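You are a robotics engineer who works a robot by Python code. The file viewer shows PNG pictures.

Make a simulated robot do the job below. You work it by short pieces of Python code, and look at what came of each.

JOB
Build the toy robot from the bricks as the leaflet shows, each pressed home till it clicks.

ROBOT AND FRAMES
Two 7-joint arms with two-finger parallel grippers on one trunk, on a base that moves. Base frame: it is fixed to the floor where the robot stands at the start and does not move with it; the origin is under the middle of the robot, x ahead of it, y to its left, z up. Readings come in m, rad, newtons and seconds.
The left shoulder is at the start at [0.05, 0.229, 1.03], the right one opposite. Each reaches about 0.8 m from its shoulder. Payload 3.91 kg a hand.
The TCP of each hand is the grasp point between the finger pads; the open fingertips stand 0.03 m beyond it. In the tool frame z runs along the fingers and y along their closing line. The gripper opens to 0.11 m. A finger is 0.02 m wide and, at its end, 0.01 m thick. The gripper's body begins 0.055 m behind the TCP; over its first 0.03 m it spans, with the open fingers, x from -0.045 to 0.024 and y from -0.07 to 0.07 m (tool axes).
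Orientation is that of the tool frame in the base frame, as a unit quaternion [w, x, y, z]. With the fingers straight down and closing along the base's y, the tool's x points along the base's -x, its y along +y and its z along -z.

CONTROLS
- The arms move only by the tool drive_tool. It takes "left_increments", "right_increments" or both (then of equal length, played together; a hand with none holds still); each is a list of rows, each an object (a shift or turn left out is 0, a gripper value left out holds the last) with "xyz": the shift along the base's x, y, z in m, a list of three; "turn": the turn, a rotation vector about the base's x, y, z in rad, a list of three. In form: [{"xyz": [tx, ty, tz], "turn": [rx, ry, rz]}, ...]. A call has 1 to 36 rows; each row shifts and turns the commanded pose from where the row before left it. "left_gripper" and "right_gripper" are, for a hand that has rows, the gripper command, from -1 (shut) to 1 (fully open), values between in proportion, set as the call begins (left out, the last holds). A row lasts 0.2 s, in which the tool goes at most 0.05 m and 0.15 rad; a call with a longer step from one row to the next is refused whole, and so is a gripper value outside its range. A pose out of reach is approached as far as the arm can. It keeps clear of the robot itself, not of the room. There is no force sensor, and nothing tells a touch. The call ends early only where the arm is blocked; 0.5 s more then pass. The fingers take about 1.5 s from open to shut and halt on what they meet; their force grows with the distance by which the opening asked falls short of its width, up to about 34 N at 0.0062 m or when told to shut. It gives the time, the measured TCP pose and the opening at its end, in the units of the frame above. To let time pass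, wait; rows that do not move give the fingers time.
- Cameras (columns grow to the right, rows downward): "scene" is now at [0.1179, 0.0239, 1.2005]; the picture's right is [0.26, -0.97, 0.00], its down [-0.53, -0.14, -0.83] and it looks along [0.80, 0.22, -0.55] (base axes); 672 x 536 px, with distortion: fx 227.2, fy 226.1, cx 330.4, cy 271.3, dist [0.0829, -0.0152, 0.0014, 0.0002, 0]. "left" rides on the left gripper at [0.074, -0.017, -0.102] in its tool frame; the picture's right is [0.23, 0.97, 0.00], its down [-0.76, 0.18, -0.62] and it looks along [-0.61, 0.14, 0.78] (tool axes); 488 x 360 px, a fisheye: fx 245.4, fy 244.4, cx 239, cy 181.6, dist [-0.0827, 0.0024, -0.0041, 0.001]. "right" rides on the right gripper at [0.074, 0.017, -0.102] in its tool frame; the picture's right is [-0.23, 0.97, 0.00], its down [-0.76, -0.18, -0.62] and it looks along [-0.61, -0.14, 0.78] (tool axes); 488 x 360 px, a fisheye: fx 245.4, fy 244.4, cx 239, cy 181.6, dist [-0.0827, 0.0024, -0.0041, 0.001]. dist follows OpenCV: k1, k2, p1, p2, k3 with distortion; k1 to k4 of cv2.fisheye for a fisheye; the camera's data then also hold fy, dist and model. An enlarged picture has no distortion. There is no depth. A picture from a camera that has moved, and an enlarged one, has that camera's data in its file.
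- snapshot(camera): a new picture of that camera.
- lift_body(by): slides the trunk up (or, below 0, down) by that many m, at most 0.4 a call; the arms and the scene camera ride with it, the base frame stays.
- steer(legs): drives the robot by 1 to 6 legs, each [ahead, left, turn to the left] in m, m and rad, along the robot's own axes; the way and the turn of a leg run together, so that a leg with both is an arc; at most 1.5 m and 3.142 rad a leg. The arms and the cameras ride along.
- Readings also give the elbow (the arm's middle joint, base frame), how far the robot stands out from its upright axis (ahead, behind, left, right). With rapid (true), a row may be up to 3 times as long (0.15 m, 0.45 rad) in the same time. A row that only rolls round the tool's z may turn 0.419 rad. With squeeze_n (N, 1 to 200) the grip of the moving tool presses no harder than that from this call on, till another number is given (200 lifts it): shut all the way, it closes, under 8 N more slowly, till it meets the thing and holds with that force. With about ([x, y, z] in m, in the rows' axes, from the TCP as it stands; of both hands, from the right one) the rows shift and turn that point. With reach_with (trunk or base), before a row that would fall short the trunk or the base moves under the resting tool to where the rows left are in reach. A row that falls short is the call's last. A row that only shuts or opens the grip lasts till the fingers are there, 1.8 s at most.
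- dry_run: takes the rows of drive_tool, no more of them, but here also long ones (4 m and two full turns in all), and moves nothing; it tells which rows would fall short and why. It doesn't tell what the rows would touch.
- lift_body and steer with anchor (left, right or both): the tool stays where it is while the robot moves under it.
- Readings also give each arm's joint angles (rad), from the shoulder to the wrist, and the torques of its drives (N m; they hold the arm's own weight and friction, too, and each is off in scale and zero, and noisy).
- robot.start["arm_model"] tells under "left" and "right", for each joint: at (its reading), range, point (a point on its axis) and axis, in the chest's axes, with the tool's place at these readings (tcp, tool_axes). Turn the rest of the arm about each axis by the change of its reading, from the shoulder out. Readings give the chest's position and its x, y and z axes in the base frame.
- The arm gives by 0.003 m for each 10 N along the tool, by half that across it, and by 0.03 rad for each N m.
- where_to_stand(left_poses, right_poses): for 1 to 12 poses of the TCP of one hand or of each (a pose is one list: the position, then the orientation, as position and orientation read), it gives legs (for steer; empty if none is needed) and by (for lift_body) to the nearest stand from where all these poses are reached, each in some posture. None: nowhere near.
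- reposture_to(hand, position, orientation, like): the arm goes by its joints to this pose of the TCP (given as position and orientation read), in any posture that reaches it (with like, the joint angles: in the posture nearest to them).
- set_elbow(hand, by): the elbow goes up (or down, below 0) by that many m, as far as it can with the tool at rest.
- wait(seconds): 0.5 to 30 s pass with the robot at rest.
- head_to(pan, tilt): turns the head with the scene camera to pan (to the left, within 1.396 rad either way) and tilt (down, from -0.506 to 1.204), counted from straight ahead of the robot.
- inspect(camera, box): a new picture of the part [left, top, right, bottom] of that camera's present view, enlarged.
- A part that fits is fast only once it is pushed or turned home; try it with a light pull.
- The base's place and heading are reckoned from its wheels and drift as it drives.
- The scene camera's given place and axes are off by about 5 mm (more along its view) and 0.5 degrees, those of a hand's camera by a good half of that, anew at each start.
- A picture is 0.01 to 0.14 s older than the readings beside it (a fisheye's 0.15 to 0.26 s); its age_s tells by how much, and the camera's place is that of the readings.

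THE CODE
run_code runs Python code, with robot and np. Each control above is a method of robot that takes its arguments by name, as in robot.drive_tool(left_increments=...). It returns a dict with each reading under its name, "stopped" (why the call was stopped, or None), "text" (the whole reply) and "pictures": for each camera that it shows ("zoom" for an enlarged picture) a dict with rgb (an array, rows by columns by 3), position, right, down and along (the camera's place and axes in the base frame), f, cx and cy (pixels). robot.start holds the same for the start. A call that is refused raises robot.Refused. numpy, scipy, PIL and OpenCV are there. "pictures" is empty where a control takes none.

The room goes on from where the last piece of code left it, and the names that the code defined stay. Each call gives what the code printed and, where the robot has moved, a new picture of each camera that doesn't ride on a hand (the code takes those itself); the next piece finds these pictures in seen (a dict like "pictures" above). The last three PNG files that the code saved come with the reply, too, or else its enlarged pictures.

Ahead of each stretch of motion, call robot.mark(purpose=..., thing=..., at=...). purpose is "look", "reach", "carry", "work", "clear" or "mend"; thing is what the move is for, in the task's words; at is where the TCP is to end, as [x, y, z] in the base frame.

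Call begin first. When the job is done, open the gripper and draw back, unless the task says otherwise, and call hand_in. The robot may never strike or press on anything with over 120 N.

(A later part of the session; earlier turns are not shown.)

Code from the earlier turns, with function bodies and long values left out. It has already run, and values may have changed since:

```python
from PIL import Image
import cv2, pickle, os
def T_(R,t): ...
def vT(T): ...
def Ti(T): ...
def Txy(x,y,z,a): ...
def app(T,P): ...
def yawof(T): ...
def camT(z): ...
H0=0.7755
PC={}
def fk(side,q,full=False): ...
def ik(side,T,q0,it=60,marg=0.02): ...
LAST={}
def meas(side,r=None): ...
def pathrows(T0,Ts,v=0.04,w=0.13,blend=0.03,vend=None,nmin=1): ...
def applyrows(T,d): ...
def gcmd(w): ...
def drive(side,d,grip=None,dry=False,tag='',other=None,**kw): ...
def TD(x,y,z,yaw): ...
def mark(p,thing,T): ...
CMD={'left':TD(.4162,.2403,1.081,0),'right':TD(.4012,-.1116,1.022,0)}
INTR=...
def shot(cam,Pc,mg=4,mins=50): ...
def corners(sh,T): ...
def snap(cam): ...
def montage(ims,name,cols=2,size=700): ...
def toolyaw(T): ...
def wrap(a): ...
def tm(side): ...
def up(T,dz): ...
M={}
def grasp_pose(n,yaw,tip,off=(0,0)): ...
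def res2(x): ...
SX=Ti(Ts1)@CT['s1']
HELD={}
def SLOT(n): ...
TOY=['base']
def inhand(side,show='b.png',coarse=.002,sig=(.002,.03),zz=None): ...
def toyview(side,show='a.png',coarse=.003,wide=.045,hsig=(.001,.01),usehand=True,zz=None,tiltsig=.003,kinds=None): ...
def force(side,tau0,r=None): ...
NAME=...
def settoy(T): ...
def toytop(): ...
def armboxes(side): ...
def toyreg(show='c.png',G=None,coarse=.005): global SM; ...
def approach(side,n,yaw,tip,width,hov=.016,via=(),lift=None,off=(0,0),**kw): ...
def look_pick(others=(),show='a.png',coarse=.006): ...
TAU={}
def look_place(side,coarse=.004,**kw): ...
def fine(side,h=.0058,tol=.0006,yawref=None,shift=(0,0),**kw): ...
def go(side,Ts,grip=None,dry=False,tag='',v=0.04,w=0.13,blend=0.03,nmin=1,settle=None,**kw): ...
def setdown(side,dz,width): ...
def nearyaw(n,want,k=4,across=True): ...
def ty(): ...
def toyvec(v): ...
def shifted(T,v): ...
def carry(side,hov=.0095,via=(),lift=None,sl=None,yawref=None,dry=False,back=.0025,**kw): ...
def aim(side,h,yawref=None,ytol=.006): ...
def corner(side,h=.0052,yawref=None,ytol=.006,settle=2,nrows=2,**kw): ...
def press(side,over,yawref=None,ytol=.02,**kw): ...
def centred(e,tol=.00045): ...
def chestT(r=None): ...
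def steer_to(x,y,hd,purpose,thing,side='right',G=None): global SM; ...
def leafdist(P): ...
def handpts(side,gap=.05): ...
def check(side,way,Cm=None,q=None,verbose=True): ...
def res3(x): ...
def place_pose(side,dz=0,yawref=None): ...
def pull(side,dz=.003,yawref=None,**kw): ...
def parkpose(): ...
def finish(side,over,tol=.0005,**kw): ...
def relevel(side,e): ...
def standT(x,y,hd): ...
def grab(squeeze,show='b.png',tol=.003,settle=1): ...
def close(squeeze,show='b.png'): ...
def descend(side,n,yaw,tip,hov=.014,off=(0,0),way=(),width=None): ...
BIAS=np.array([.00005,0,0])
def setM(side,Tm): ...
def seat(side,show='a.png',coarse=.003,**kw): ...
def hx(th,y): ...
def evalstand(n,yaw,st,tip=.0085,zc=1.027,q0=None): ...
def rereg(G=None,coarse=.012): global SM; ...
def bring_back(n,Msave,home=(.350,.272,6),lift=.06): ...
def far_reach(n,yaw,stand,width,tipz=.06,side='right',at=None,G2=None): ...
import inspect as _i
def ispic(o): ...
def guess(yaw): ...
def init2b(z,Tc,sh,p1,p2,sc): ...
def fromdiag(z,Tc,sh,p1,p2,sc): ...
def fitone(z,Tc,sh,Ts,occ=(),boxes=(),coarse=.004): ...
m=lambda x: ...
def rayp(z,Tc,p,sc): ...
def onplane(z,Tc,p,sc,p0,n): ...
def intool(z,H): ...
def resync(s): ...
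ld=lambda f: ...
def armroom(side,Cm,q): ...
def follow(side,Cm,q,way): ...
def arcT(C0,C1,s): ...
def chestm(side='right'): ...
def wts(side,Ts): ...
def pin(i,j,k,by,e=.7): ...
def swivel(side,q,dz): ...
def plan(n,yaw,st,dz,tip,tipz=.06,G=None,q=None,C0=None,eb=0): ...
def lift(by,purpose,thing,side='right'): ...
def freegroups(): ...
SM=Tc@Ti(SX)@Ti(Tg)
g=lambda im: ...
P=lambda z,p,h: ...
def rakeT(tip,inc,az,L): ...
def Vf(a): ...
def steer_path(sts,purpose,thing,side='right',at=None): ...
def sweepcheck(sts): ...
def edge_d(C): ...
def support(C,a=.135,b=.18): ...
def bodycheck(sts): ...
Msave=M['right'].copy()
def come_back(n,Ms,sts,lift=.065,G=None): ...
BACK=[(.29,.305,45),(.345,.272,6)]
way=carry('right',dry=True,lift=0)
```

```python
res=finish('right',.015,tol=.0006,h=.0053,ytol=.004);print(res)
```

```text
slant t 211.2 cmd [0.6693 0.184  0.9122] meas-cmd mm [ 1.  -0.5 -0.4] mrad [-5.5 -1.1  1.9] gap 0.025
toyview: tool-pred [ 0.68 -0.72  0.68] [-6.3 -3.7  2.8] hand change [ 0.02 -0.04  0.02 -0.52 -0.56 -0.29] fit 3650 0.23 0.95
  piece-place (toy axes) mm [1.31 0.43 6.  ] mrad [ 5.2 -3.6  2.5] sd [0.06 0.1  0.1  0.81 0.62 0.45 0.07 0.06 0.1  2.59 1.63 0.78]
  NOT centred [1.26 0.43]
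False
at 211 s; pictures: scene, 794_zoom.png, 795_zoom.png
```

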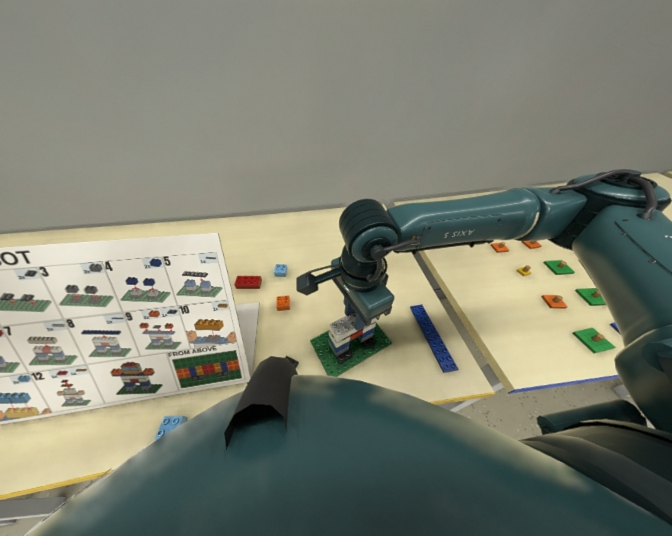

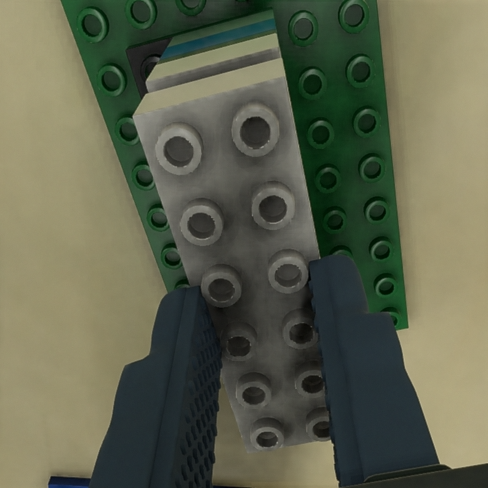

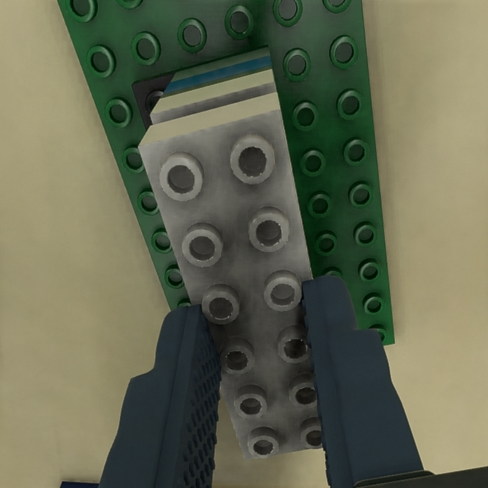

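```python
def nudge(side,e,h,ytol=.006,gain=1.,**kw):
    v=toyvec([-(e[0]-BIAS[0])*gain,-(e[1]-BIAS[1])*gain,h-e[2]]);v=M[side][:3,:3]@v;row=np.r_[v,0,0,-e[5] if abs(e[5])>ytol else 0]
    r=drive(side,np.vstack([row,np.zeros((2,6))]),tag='trim');TAU[side]=(TAU[side]+np.array(r[side+'_joint torques']))/2
    Tm,e,zz=toyview(side,coarse=.0015,**kw);setM(side,Tm);return e
def press2(side,e,over,**kw):
    """straight down from the measured offset"""
    mark('work',NAME[HELD[side]['n']],up(CMD[side],-e[2]));tot=e[2]+over;n=max(2,int(np.ceil((tot-.0015)/.004)))
    v=M[side][:3,:3]@toyvec([-(e[0]-BIAS[0])*.6,-(e[1]-BIAS[1])*.6,0]);rows=np.zeros((n+3,6));rows[0,:3]=[v[0],v[1],-.0015];rows[1:n+1,2]=-(tot-.0015)/n
    r=drive(side,rows,tag='press');print('  force',force(side,TAU[side]))
    Tm,e,zz=seat(side,**kw);return e
e=nudge('right',np.array([1.31,.43,6.,5.2,-3.6,2.5])*1e-3,.0052)
if centred(e,.0006): e=press2('right',e,.014)
```

```text
trim t 211.9 cmd [0.6684 0.185  0.9114] meas-cmd mm [ 1.8  1.1 -1.5] mrad [-5.5 -1.1 -0.8] gap 0.025
toyview: tool-pred [-0.12  0.13 -0.41] [-5.6 -5.2 -0.5] hand change [ 0.01 -0.02  0.01 -1.1  -0.05  0.07] fit 4260 0.22 0.95
  piece-place (toy axes) mm [-0.13  0.05  4.79] mrad [ 8.  -3.4  2.1] sd [0.06 0.05 0.1  0.5  0.6  0.43 0.07 0.06 0.1  2.58 1.63 0.77]
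  centred [-0.18  0.05]
press t 213.6 cmd [0.6684 0.1849 0.8926] meas-cmd mm [ 2.1  1.4 14.2] mrad [-4.4 -6.7  2.4] gap 0.025
  force (34.6, array([-2.6, -5.2, 37.9]))
toyview: tool-pred [-0.3   0.37 -1.42] [-4.3 -9.7 -2.2] hand change [ 0.04  0.19  0.4   7.85 -1.97  0.68] fit 3606 0.23 0.94
  piece-place (toy axes) mm [-0.11  0.03  0.48] mrad [ 4.7 -2.  -1.5] sd [0.07 0.1  0.09 0.82 0.71 0.45 0.08 0.06 0.11 2.5  1.76 0.73]
at 214 s; pictures: scene, a.png
```

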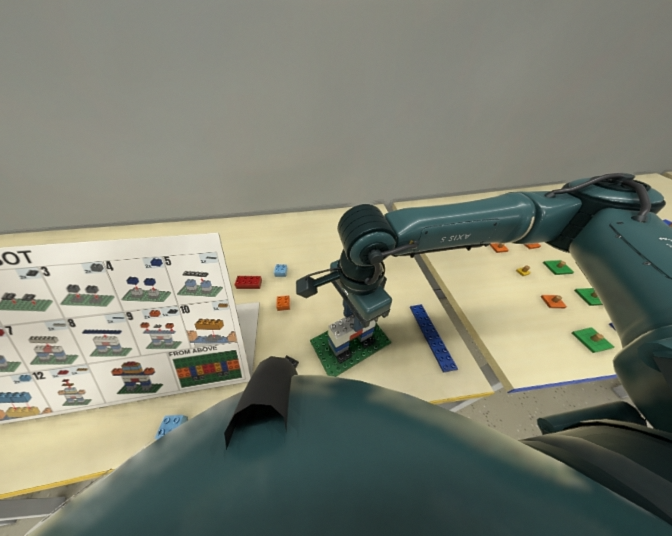

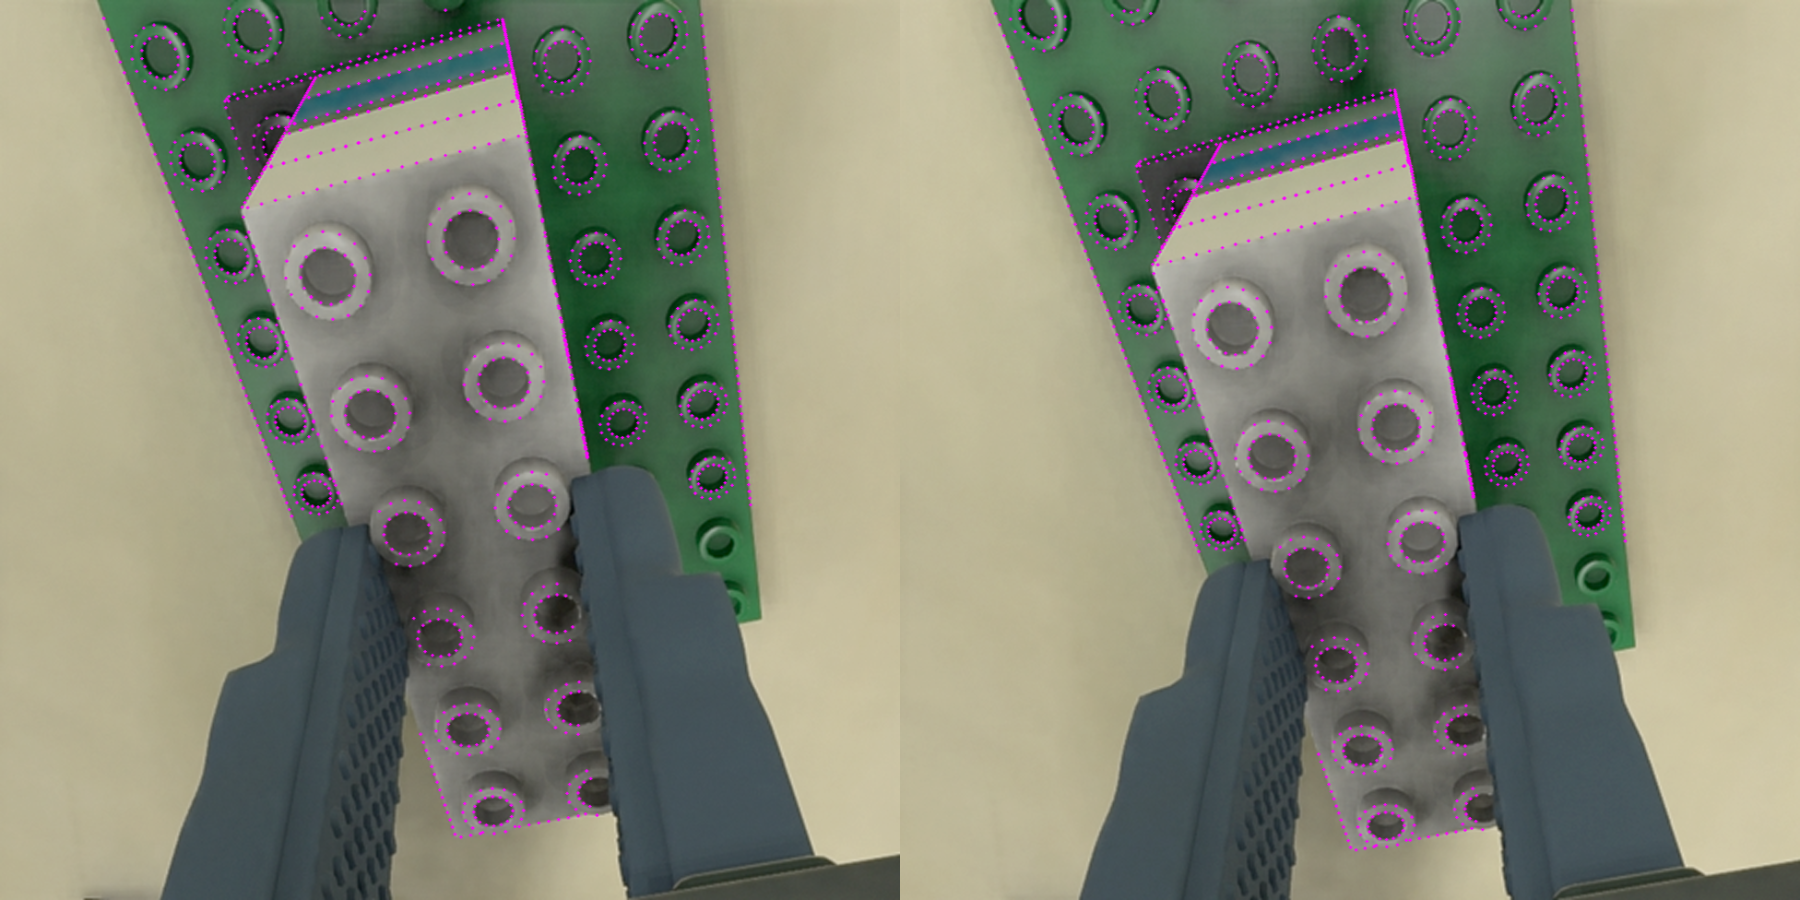

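```python
e=pull('right',dz=.003)
zs_=shot('scene',app(Ti(SM@camT(snap('scene'))@SX),np.vstack([corners(PC[n]['sh'],PC[n]['T']) for n in TOY]+[corners((6,2,'b'),PC['base']['T']@SLOT('w26'))])),mg=5)
Image.fromarray(cv2.resize(zs_['rgb'],None,fx=2,fy=2,interpolation=cv2.INTER_CUBIC)).save('b.png')
```

```text
pull t 214.9 cmd [0.6684 0.1849 0.9092] meas-cmd mm [-0.2 -0.4 -0.7] mrad [-7.2  0.  -0.3] gap 0.025
  force (-0.9, array([-0.3, -0.2, -0.7])) hand rose mm 1.7
toyview: tool-pred [-0.55  0.32 -0.98] [-4.8 -7.8 -1.6] hand change [-0.   -0.05  0.05 -1.87  0.03 -0.41] fit 4234 0.2 0.94
  piece-place (toy axes) mm [-0.14 -0.07  0.56] mrad [ 4.7 -1.7 -2. ] sd [0.07 0.05 0.09 0.47 0.7  0.42 0.08 0.06 0.11 2.53 1.82 0.75]
at 215 s; pictures: scene, a.png, b.png
```

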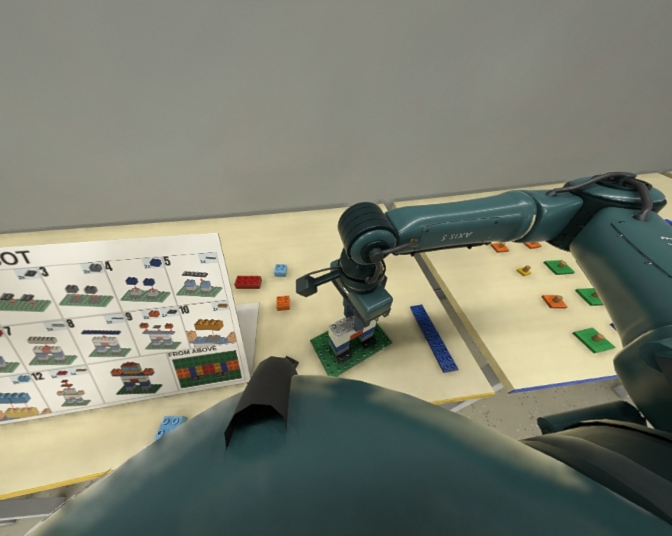

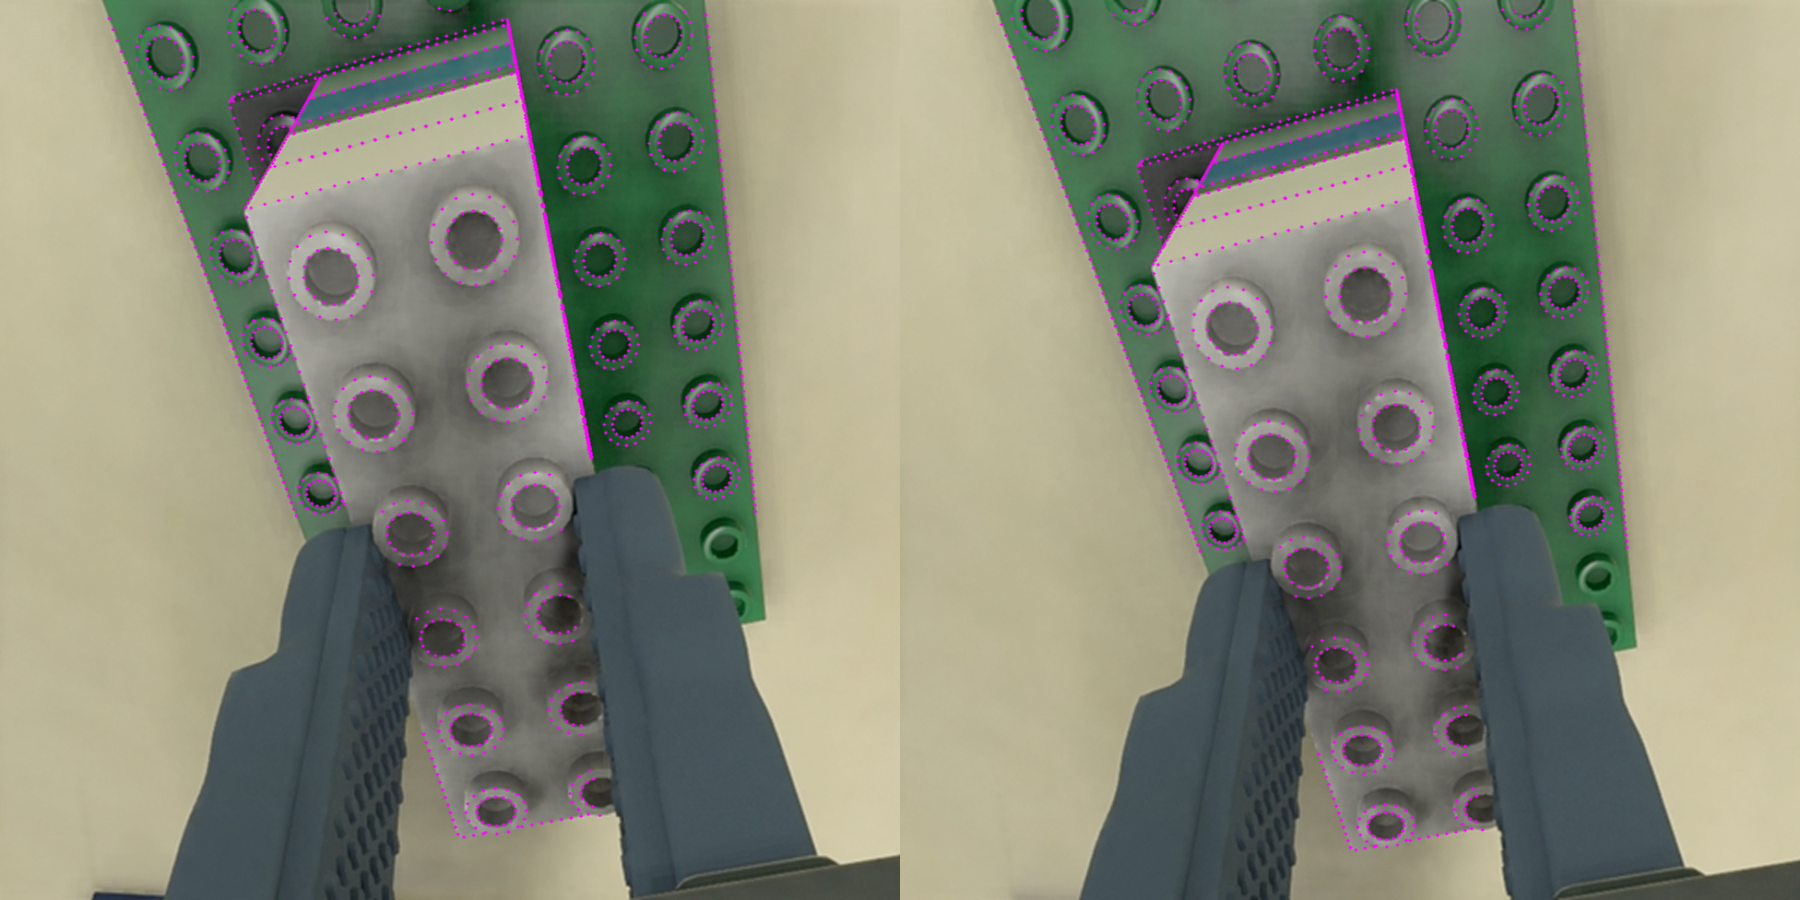

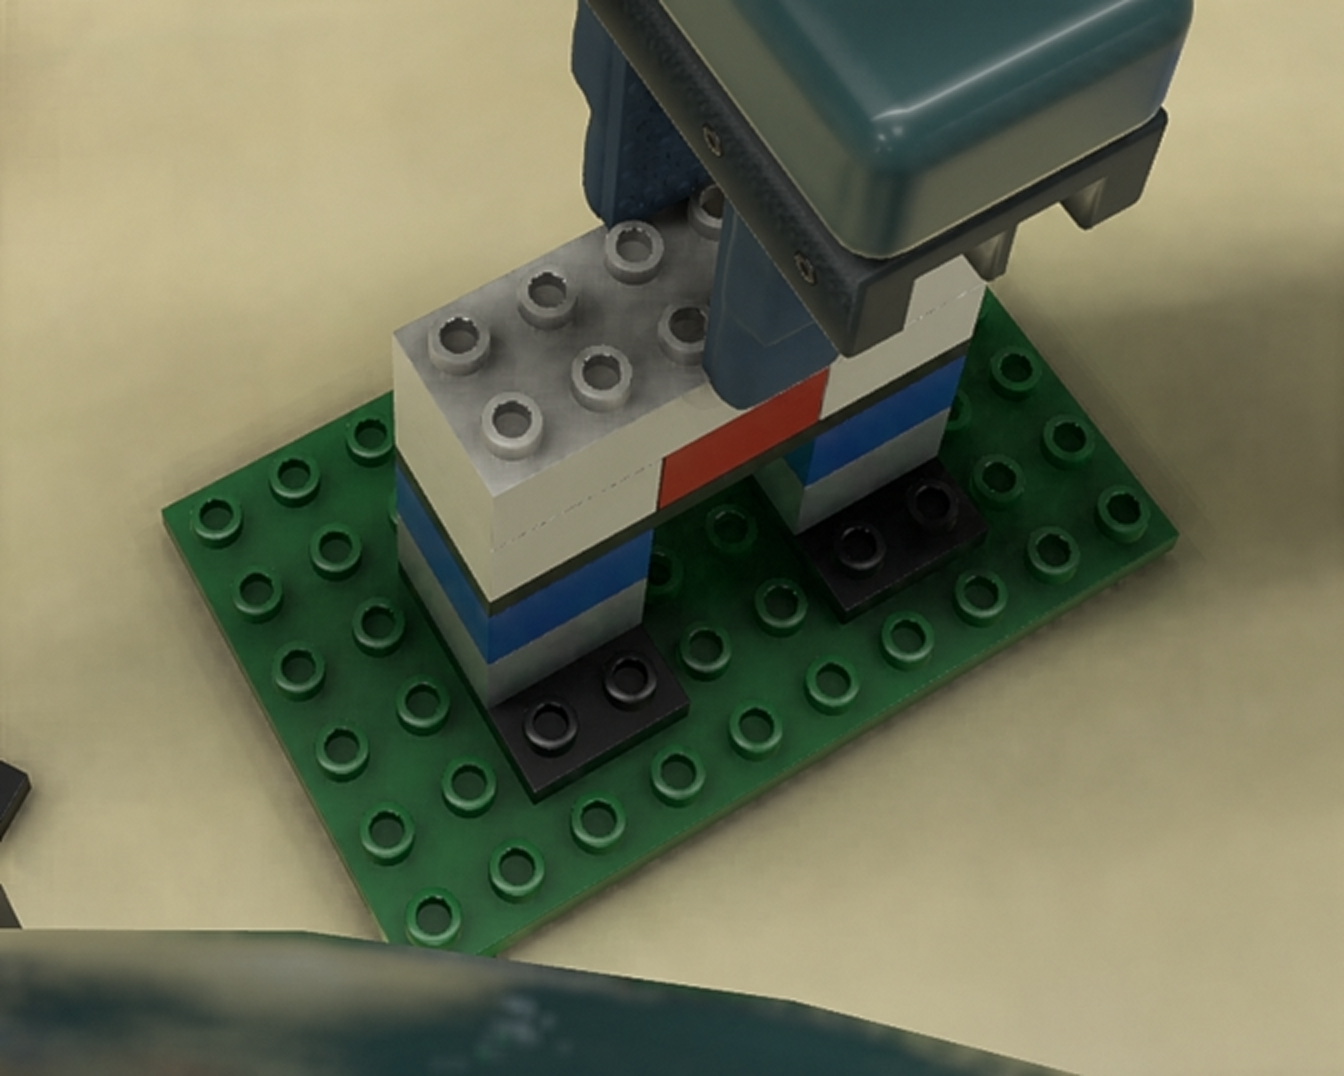

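```python
setdown('right',.0022,.0293)
yb=nearyaw('b210',0.,2);print(np.degrees(yb))
T0=tm('right');G=grasp_pose('b210',yb,.0072)
via=[TD(.69,.07,T0[2,3]+.03,toolyaw(T0)+wrap(yb-toolyaw(T0))*.65)]
check('right',[up(T0,.03)]+via+[up(G,.05),G])
approach('right','b210',yb,.0072,.0293,lift=T0[2,3]+.028,via=via)
Tm,zz=look_pick()
```

```text
set down t 215.5 cmd [0.6684 0.1849 0.907 ] meas-cmd mm [ 0.7 -0.1 -1.1] mrad [-7.2  0.  -0.3] gap 0.025
open t 216.3 cmd [0.6684 0.1849 0.907 ] meas-cmd mm [ 0.7 -0.1 -1. ] mrad [-7.2  0.  -0.3] gap 0.0286
4.393155889554188
room {'upper': 0.43, 'fore': 0.193, 'wrist': 0.177, 'hand': 0.117} ik err 0.0 q [ 1.19  1.35 -1.66  2.3  -1.95  1.29 -2.12] elbow [ 0.5249 -0.242   1.0918] reach 0.286
dry 14 every row is in reach
hover b210 t 219.3 cmd [ 0.6656 -0.0024  0.8324] meas-cmd mm [-0.1 -0.1 -0.7] mrad [ 2.1 -3.9  1.6] gap 0.0286
locate: map-pred mm [-0.79 -1.18 -0.99] mrad [-0.2 -2.6  0.2] sd [0.09 0.13 0.13 2.8  2.09 0.9 ] 862 0.23 0.93 tips above table 21.3
at 219 s; pictures: scene, a.png
```

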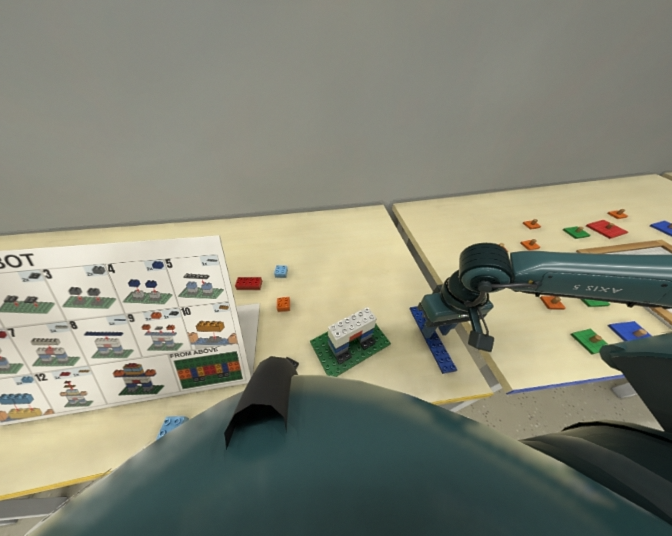

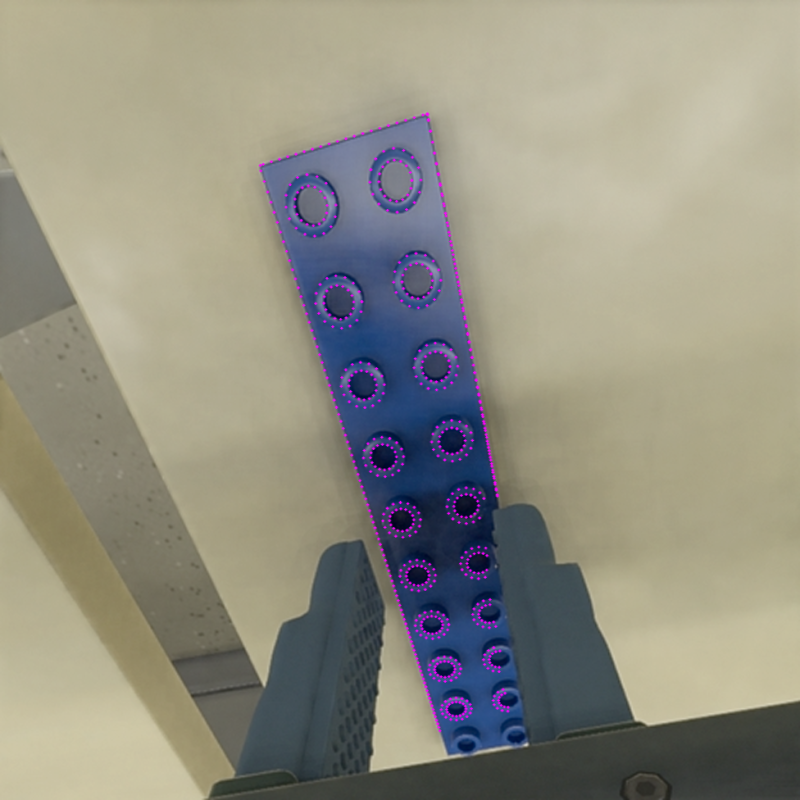

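```python
grab(22,tol=.0012,settle=2)
```

```text
down t 220.1 cmd [ 0.6664 -0.0012  0.8183] meas-cmd mm [-0.7 -1.5 -0.5] mrad [ 2.1 -3.9 -0.4] gap 0.0286
locate: map-pred mm [-0.52  0.53  1.18] mrad [-0.1 -2.5 -2.2] sd [0.07 0.1  0.13 2.79 2.15 1.02] 802 0.25 0.94 tips above table 8.4
  off in tool axes [ 0.5  0.6 -1.2]
close t 220.9 cmd [ 0.6664 -0.0012  0.8183] meas-cmd mm [-0.7 -1.5 -0.4] mrad [ 2.1 -3.9  1.9] gap 0.0247
inhand: bottom centre in tool mm [-0.33 -0.06 38.43] mrad [-1.   7.5 -0.9] change [-0.14  0.51 -0.05  1.03  7.5  -1.35] sd [0.06 0.08 0.13 7.48 3.02 1.02] 747 0.28 0.94
at 221 s; pictures: scene, b.png
```

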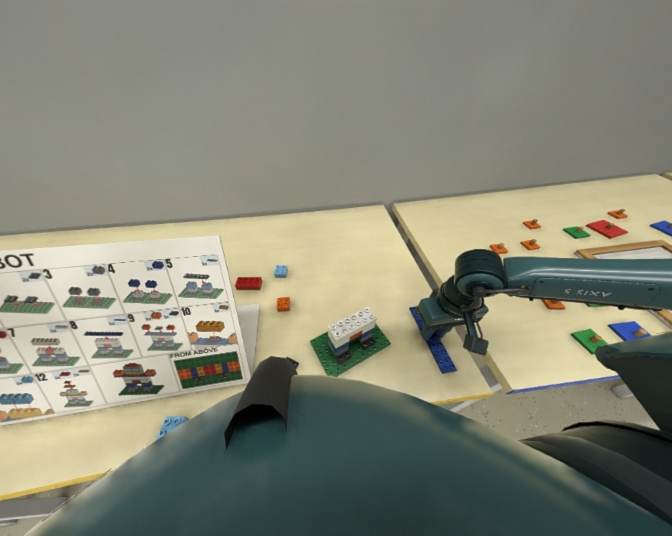

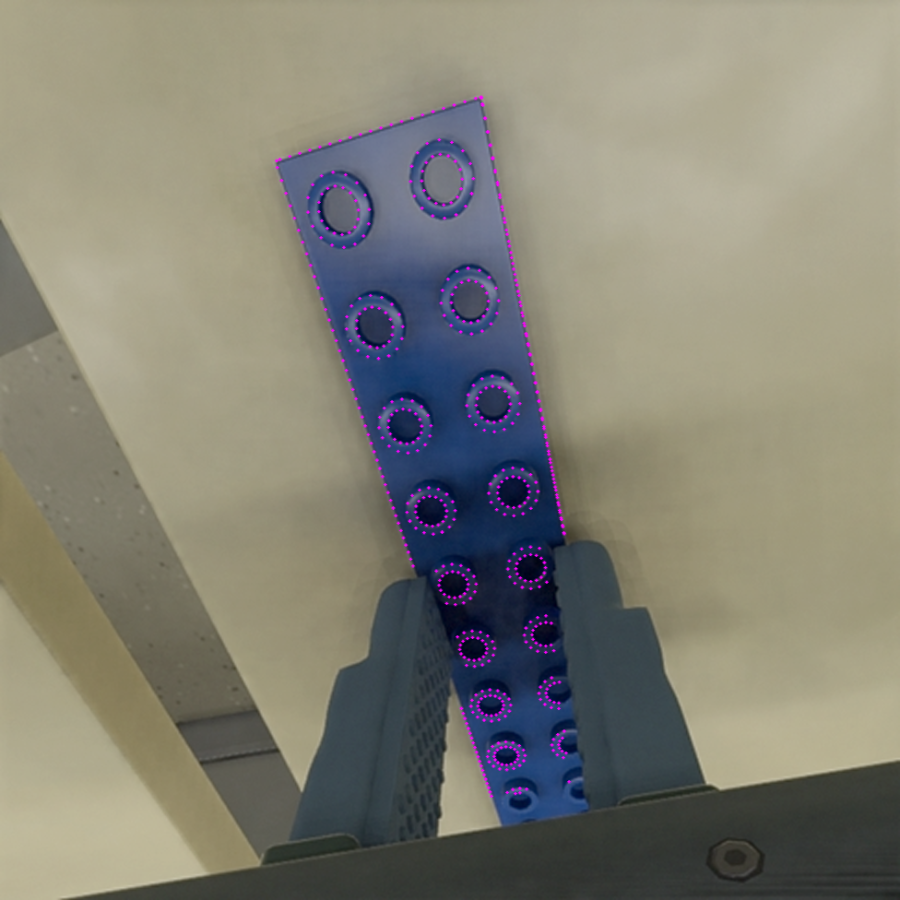

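```python
RNG={s:np.array(robot.start['arm_model'][s]['range']) for s in CMD}
def allik(side,T,n=60,seed=0):
    rs=np.random.RandomState(seed);out=[]
    for i in range(n):
        q,e=ik(side,T,rs.uniform(RNG[side][:,0],RNG[side][:,1]),it=120)
        if e<1e-4: out.append(q)
    return np.array(out)
Cm=chestm();print(Cm)
def handposes(Pc,az,ov=.012):
    """plate centre Pc (chest frame); az: direction from the plate's centre to the left hand"""
    u=np.array([np.cos(az),np.sin(az),0]);TR=TD(Pc[0],Pc[1],Pc[2]+.0384,az+np.pi)
    zt=-u;xt=np.array([0,0,1.]);TL=T_(np.c_[xt,np.cross(zt,xt),zt],np.array(Pc)+u*(.08-ov+.03)+[0,0,.00315]);return TR,TL
qL=np.array(LAST['left_joint angles']);qR=np.array(LAST['right_joint angles']);print(fk('left',qL)[:3,3])
for Pc,az in(((.33,-.16,-.13),90),((.36,-.13,-.13),120),((.40,-.10,-.13),135)):
    TR,TL=handposes(Pc,np.radians(az));pre=TL@Txy(0,0,-.06,0)
    qs,w=follow('left',Cm,qL,[Cm@pre,Cm@TL]);rooms=[armroom('left',Cm,q)[0] for q in qs]
    print(az,'L',round(w,4),np.round(qs[-1],2),{k:round(float(min(r[k] for r in rooms)),3) for k in rooms[0]},'elbow',np.round(fk('left',qs[-1],True)[1][3],3),'min margin',np.round(np.min([np.minimum(q-RNG['left'][:,0],RNG['left'][:,1]-q) for q in qs],0),2))
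    qs,w=follow('right',Cm,qR,[up(tm('right'),.13),Cm@TR]);print('   R',round(w,4),np.round(qs[-1],2))
for q7 in(-1.57,0,1.57):
    T=fk('left',np.array([0,.6,1.57,.35,0,.25,q7]));print(q7,np.round(T[:3],2).tolist())
```

```text
[[ 0.9959 -0.0905  0.      0.3463]
 [ 0.0905  0.9959  0.      0.2698]
 [ 0.      0.      1.      1.1317]
 [ 0.      0.      0.      1.    ]]
[ 0.2538  0.3785 -0.0856]
90 L 0.0 [ 1.1   0.73 -1.52  2.16 -0.24  0.15 -1.77] {'upper': 0.094, 'fore': 0.026, 'wrist': 0.03, 'hand': 0.001} elbow [ 0.268  0.422 -0.109] min margin [1.18 0.87 0.99 0.18 1.63 0.1  0.42]
   R 0.0 [ 1.72  0.84 -1.36  2.23 -1.29  1.76 -0.15]
120 L 0.0355 [ 0.62  0.68 -1.29  2.48 -0.28 -0.6  -2.12] {'upper': 0.105, 'fore': 0.105, 'wrist': 0.082, 'hand': 0.028} elbow [ 0.201  0.41  -0.202] min margin [1.17 0.86 0.9  0.02 1.62 0.11 0.41]
   R 0.0 [ 1.7   0.71 -1.37  2.09 -1.34  1.77 -0.68]
135 L 0.0561 [-0.52 -0.38 -0.49  2.49 -2.61  0.93 -0.94] {'upper': 0.24, 'fore': 0.107, 'wrist': 0.075, 'hand': 0.021} elbow [-0.075  0.105 -0.256] min margin [0.51 0.02 0.93 0.02 0.25 0.11 0.41]
   R 0.0 [ 1.69  0.58 -1.38  1.91 -1.39  1.77 -1.  ]
-1.57 [[-1.0, 0.0, 0.0, 0.05], [0.0, 0.36, 0.93, 0.83], [-0.0, 0.93, -0.36, -0.5]]
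0 [[-0.0, -1.0, 0.0, 0.05], [-0.36, 0.0, 0.93, 0.83], [-0.93, 0.0, -0.36, -0.5]]
1.57 [[1.0, -0.0, 0.0, 0.05], [-0.0, -0.36, 0.93, 0.83], [-0.0, -0.93, -0.36, -0.5]]
at 221 s; pictures: none, as the robot has not moved
```

```python
I4=np.eye(4)
for Pc,az in(((.36,-.04,-.13),90),((.40,-.02,-.13),90),((.36,-.02,-.13),70),((.33,-.04,-.13),70),((.40,.0,-.13),110),((.44,.0,-.13),90),((.40,.03,-.13),80)):
    TR,TL=handposes(Pc,np.radians(az));pre=TL@Txy(0,0,-.05,0)
    qs,w=follow('left',I4,qL,[pre,TL])
    print(Pc,az,'L',round(w,4),np.round(qs[-1],2),'elbow',np.round(fk('left',qs[-1],True)[1][3],3),'min margin',np.round(np.min([np.minimum(q-RNG['left'][:,0],RNG['left'][:,1]-q) for q in qs],0),2))
    qs,w=follow('right',Cm,qR,[up(tm('right'),.13),Cm@TR]);print('   R',round(w,4),np.round(qs[-1],2))
for sts in([(.15,.16,-10),(-.10,-.26,-87)],[(.05,.10,-20),(-.10,-.26,-87)],[(-.10,-.26,-87)]):
    bodycheck(sts);sweepcheck(sts)
```

```text
(0.36, -0.04, -0.13) 90 L 0.0 [ 1.2   1.09 -1.59  2.11  0.01  0.55 -1.97] elbow [ 0.201  0.494 -0.06 ] min margin [1.18 0.87 0.95 0.19 1.62 0.1  0.41]
   R 0.0 [ 1.73  0.41 -1.41  1.95 -1.35  1.72 -0.01]
(0.4, -0.02, -0.13) 90 L 0.0 [ 1.22  1.06 -1.57  1.96 -0.    0.68 -1.92] elbow [ 0.209  0.49  -0.058] min margin [1.18 0.87 0.98 0.19 1.62 0.1  0.41]
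   R 0.0 [ 1.71  0.33 -1.42  1.76 -1.4   1.74 -0.12]
(0.36, -0.02, -0.13) 70 L 0.0 [ 1.26  0.89 -1.56  1.72 -0.12  1.08 -1.79] elbow [ 0.25   0.458 -0.064] min margin [1.18 0.88 1.   0.19 1.62 0.09 0.41]
   R 0.0 [ 1.74  0.35 -1.43  1.9  -1.35  1.71  0.36]
(0.33, -0.04, -0.13) 70 L 0.0 [ 1.25  0.91 -1.57  1.85 -0.13  0.97 -1.8 ] elbow [ 0.245  0.461 -0.066] min margin [1.18 0.88 1.   0.19 1.62 0.09 0.41]
   R 0.0 [ 1.76  0.42 -1.42  2.05 -1.31  1.69  0.43]
(0.4, 0.0, -0.13) 110 L 0.0 [ 1.14  1.27 -1.61  2.3   0.66  0.27 -2.65] elbow [ 0.151  0.519 -0.048] min margin [1.18 0.86 0.81 0.18 1.62 0.1  0.35]
   R 0.0 [ 1.71  0.27 -1.42  1.71 -1.41  1.74 -0.45]
(0.44, 0.0, -0.13) 90 L 0.0 [ 1.24  1.02 -1.55  1.78 -0.02  0.8  -1.87] elbow [ 0.221  0.482 -0.059] min margin [1.18 0.87 1.   0.19 1.62 0.1  0.4 ]
   R 0.0 [ 1.71  0.24 -1.43  1.55 -1.44  1.74 -0.23]
(0.4, 0.03, -0.13) 80 L 0.0 [ 1.27  1.04 -1.58  1.72 -0.05  1.06 -1.85] elbow [ 0.216  0.487 -0.052] min margin [1.18 0.87 0.98 0.19 1.62 0.1  0.4 ]
   R 0.0 [ 1.73  0.17 -1.44  1.64 -1.41  1.72  0.09]
body room [[0.043, 0.081, 0.105, 0.131, 0.158, 0.186, 0.215], [0.215, 0.19, 0.194, 0.227, 0.288, 0.373, 0.479]]
{'left': {'upper': 0.235, 'fore': 0.23, 'wrist': 0.185, 'hand': 0.147}, 'right': {'upper': 0.448, 'fore': 0.363, 'wrist': 0.362, 'hand': 0.331}} hand-toy 0.188 tips 0.008 end [-0.3768 -0.5745  0.8137]
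body room [[0.043, 0.089, 0.125, 0.164, 0.205, 0.249, 0.296], [0.296, 0.275, 0.275, 0.297, 0.339, 0.401, 0.479]]
{'left': {'upper': 0.287, 'fore': 0.23, 'wrist': 0.185, 'hand': 0.147}, 'right': {'upper': 0.448, 'fore': 0.363, 'wrist': 0.362, 'hand': 0.331}} hand-toy 0.188 tips 0.008 end [-0.3768 -0.5745  0.8137]
body room [[0.043, 0.023, 0.035, 0.092, 0.19, 0.322, 0.479]]
{'left': {'upper': 0.145, 'fore': 0.154, 'wrist': 0.109, 'hand': 0.044}, 'right': {'upper': 0.448, 'fore': 0.363, 'wrist': 0.362, 'hand': 0.331}} hand-toy 0.188 tips 0.008 end [-0.3768 -0.5745  0.8137]
at 221 s; pictures: none, as the robot has not moved
```

```python
Mhome={s:M[s].copy() for s in M};SMhome=SM.copy()
mark('mend','blue 2x10 plate as a rake for the fallen yellow plate',up(CMD['right'],.15))
go('right',up(CMD['right'],.15),tag='lift',v=.035,settle=1)
inhand('right',show='a.png')
sts=[(.10,.13,-15),(-.08,-.26,-87)];bodycheck(sts);sweepcheck(sts)
assert LAST['right_finger_gap']>.023
steer_path(sts,'mend','fallen yellow 2x4 plate')
inhand('right',show='b.png')
```

```text
lift t 222.6 cmd [ 0.6664 -0.0012  0.9683] meas-cmd mm [ 0.  -0.8 -1. ] mrad [ 0.1 -4.   1.9] gap 0.0247
inhand: bottom centre in tool mm [-0.39 -0.03 38.51] mrad [-2.8  5.2 -1.1] change [ 0.05  0.03 -0.08  1.8  -2.3   0.22] sd [0.06 0.07 0.12 7.22 2.92 0.99] 756 0.23 0.95
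body room [[0.043, 0.085, 0.115, 0.148, 0.182, 0.217, 0.255], [0.255, 0.229, 0.228, 0.252, 0.3, 0.37, 0.459]]
{'left': {'upper': 0.253, 'fore': 0.23, 'wrist': 0.185, 'hand': 0.147}, 'right': {'upper': 0.448, 'fore': 0.386, 'wrist': 0.376, 'hand': 0.335}} hand-toy 0.188 tips 0.156 end [-0.3573 -0.5742  0.962 ]
steer t 228.5 legs [[-0.235, -0.161, -0.352], [0.203, -0.412, -1.257]] chest [-0.0803, -0.2679, 1.1357] -85.31 stopped None [array([ 0.7, -0.7, -0.3]), array([-0.5, -1. , -2.2])] gaps 0.0403 0.0247
inhand: bottom centre in tool mm [-0.46 -0.06 38.54] mrad [-3.2  2.6 -1.2] change [ 0.08 -0.02 -0.02  0.42 -2.59  0.07] sd [0.05 0.07 0.12 6.72 2.8  0.92] 758 0.17 0.97
at 228 s; pictures: scene, a.png, b.png
```

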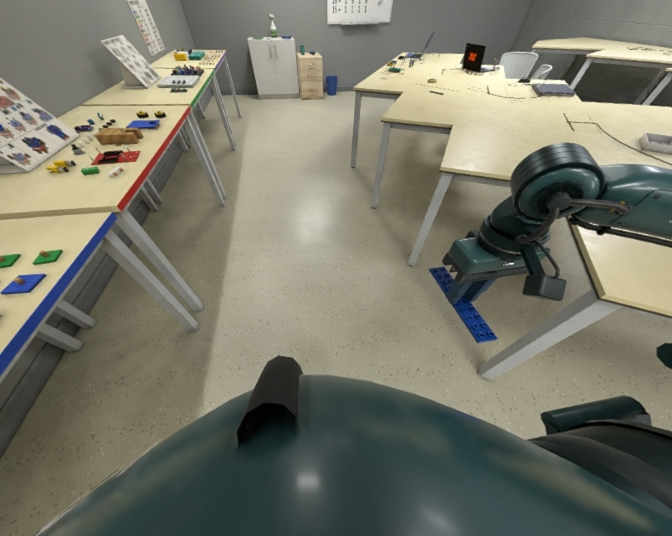

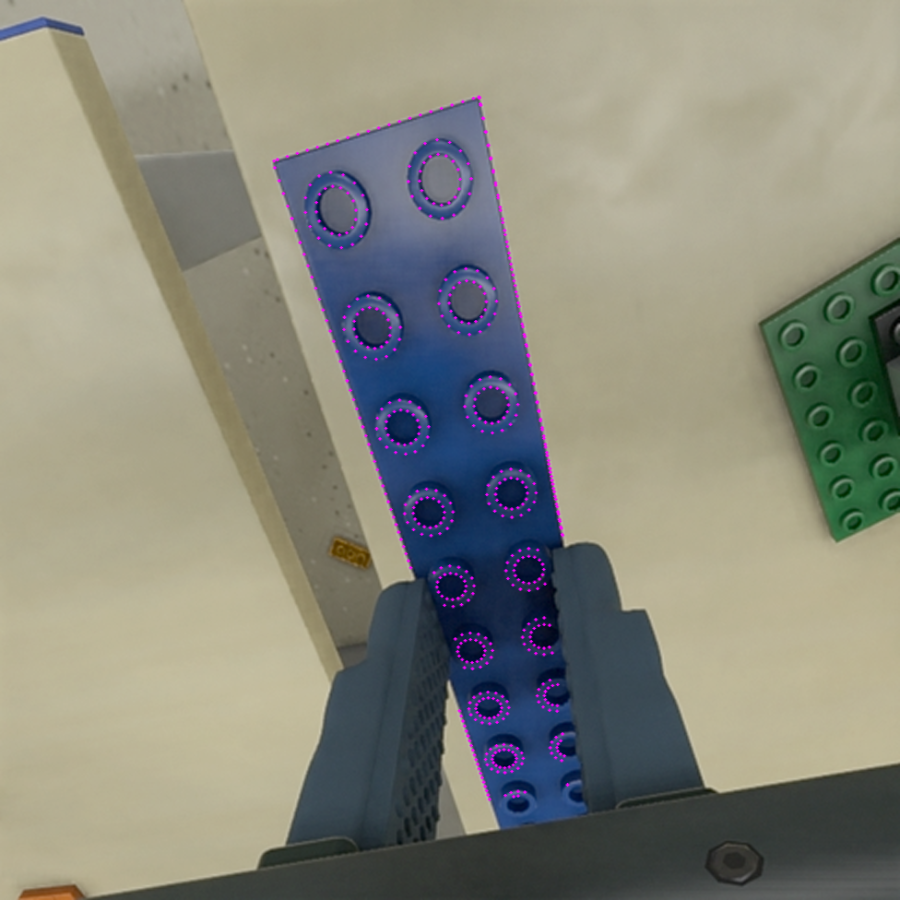

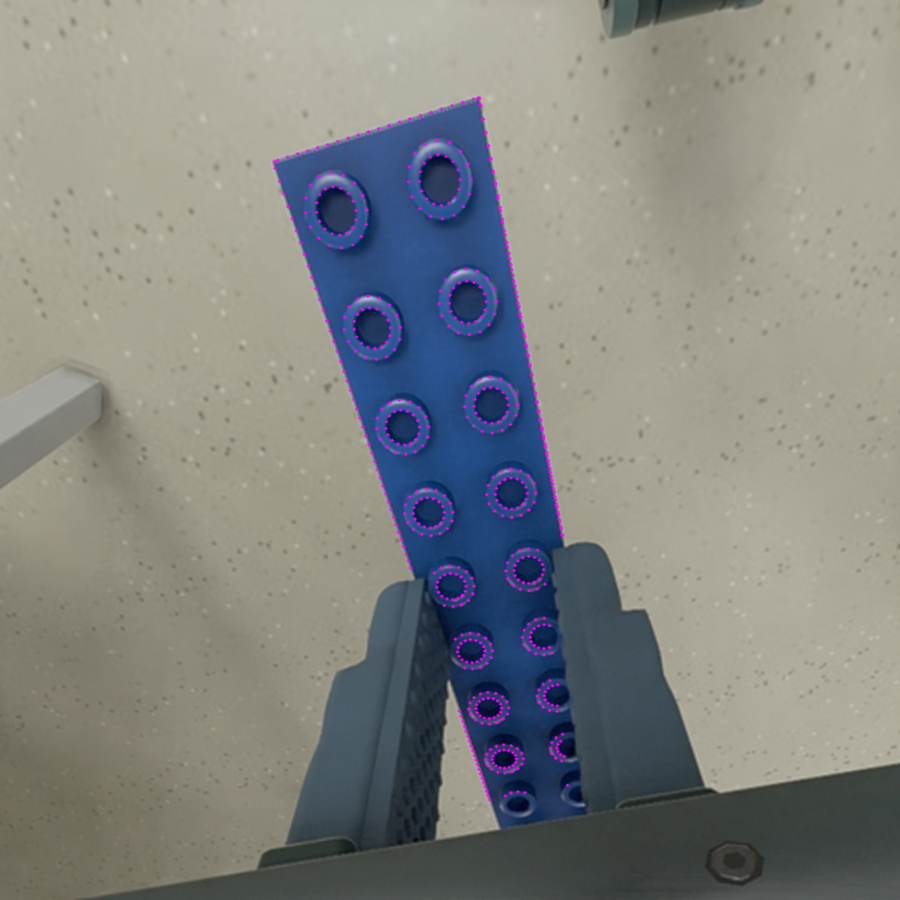

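```python
s=snap('scene');Ts=camT(s);I=INTR['scene'];K=np.array([[I['fx'],0,I['cx']],[0,I['fy'],I['cy']],[0,0,1]])
def sray(p):
    u=cv2.undistortPointsIter(np.array(p,float).reshape(1,1,2),K,I['d'],None,None,(3,100,1e-9)).ravel();return Ts[:3,:3]@np.r_[u,1]
def sfloor(p,h=0): d=sray(p);return Ts[:3,3]+d*(h-Ts[2,3])/d[2]
f=sfloor((488,378));print('leg foot',f)
for h in(.7,.74,.78): print(h,'corner',sfloor((600,298),h),'edge to right',sfloor((671,316),h),'edge away',sfloor((572,222),h))
print('chest',LAST['chest position'],'r elbow',LAST['right_elbow'],'r tcp',LAST['right_position'])
r_=snap('right');l_=snap('left')
montage([g(r_['rgb']),g(l_['rgb'])],'a.png',cols=2,size=900)
```

```text
leg foot [-0.9384 -0.6733  0.    ]
0.7 corner [-0.9095 -0.6929  0.7   ] edge to right [-1.0355 -0.6212  0.7   ] edge away [-1.1131 -1.0317  0.7   ]
0.74 corner [-0.8531 -0.6713  0.74  ] edge to right [-0.9704 -0.6045  0.74  ] edge away [-1.0427 -0.9868  0.74  ]
0.78 corner [-0.7967 -0.6497  0.78  ] edge to right [-0.9053 -0.5878  0.78  ] edge away [-0.9723 -0.942   0.78  ]
chest [-0.0803, -0.2679, 1.1357] r elbow [-0.6031, -0.4324, 1.1335] r tcp [-0.3465, -0.5922, 0.9661]
at 228 s; pictures: a.png
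```

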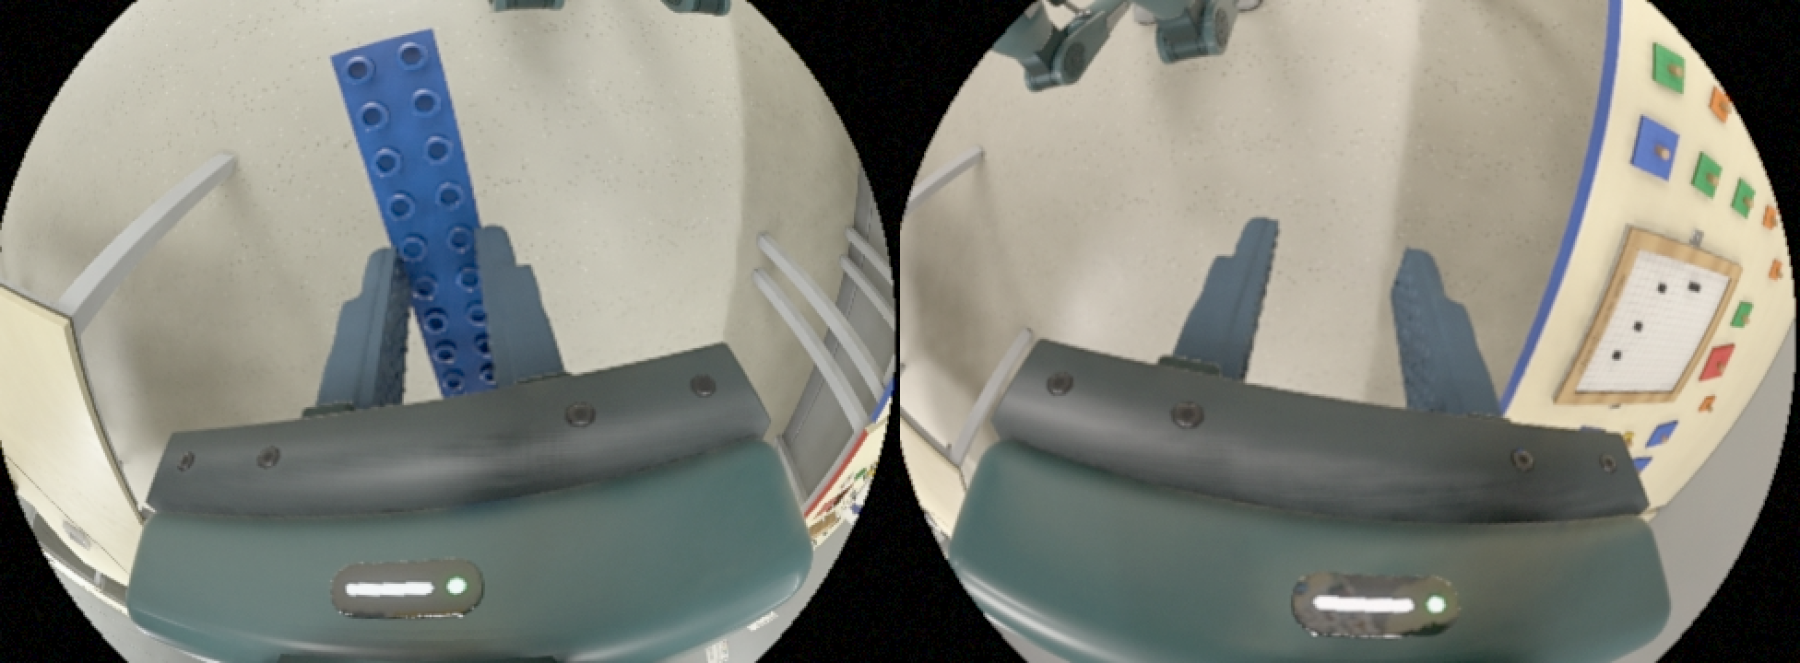

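```python
def chestB():
    C=chestT();C[2,3]=LAST['chest position'][2];return C
def both(TL,TR,gl=None,gr=None,dry=False,tag='',settle=2,v=.04,w=.13,blend=.03):
    TL=TL if isinstance(TL,list) else [TL];TR=TR if isinstance(TR,list) else [TR]
    dl=pathrows(CMD['left'],TL,v,w,blend);dr=pathrows(CMD['right'],TR,v,w,blend);n=max(len(dl),len(dr))
    dl=pathrows(CMD['left'],TL,v,w,blend,nmin=n);dr=pathrows(CMD['right'],TR,v,w,blend,nmin=n)
    dl=np.vstack([dl,np.zeros((settle,6))]);dr=np.vstack([dr,np.zeros((settle,6))])
    kw={} if gr is None or dry else dict(right_gripper=gr)
    r=drive('left',dl,grip=gl,dry=dry,tag=tag,other=dr,**kw)
    if not dry: print('  right meas-cmd',np.round((meas('right')[:3,3]-CMD['right'][:3,3])*1e3,1),'gap',r['right_finger_gap'])
    else: print('  end errors',np.round(vT(Ti(applyrows(CMD['left'],dl))@TL[-1])*1e3,1),np.round(vT(Ti(applyrows(CMD['right'],dr))@TR[-1])*1e3,1))
    return r
C=chestB();TR,TL=handposes((.40,0,-.13),np.radians(80));TR=C@TR;TL=C@TL;pre=TL@Txy(0,0,-.04,0)
r=both(pre,TR,dry=True)
if 'short' not in r['text']:
    mark('mend','blue 2x10 plate, handed to the left hand as a rake',TL)
    both(pre,TR,gl=gcmd(.044),tag='meet')
    r_=snap('right');l_=snap('left');montage([g(r_['rgb']),g(l_['rgb'])],'a.png',cols=2,size=900)
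    print(LAST['left_joint angles'],LAST['right_joint angles'])
```

```text
dry 20 every row is in reach
  end errors [ 0.  0.  0.  0. -0. -0.] [0. 0. 0. 0. 0. 0.]
meet t 232.5 cmd [ 0.0898 -0.6793  1.0088] meas-cmd mm [-1.2 -0.1 -0.2] mrad [ 4.2 -1.6  3.5] gap 0.0443
  right meas-cmd [ 0.5 -0.7 -1. ] gap 0.0247
[1.225, 1.042, -1.518, 1.688, -0.087, 1.093, -1.819] [1.702, 0.269, -1.415, 1.721, -1.414, 1.737, 0.073]
at 233 s; pictures: scene, a.png
```

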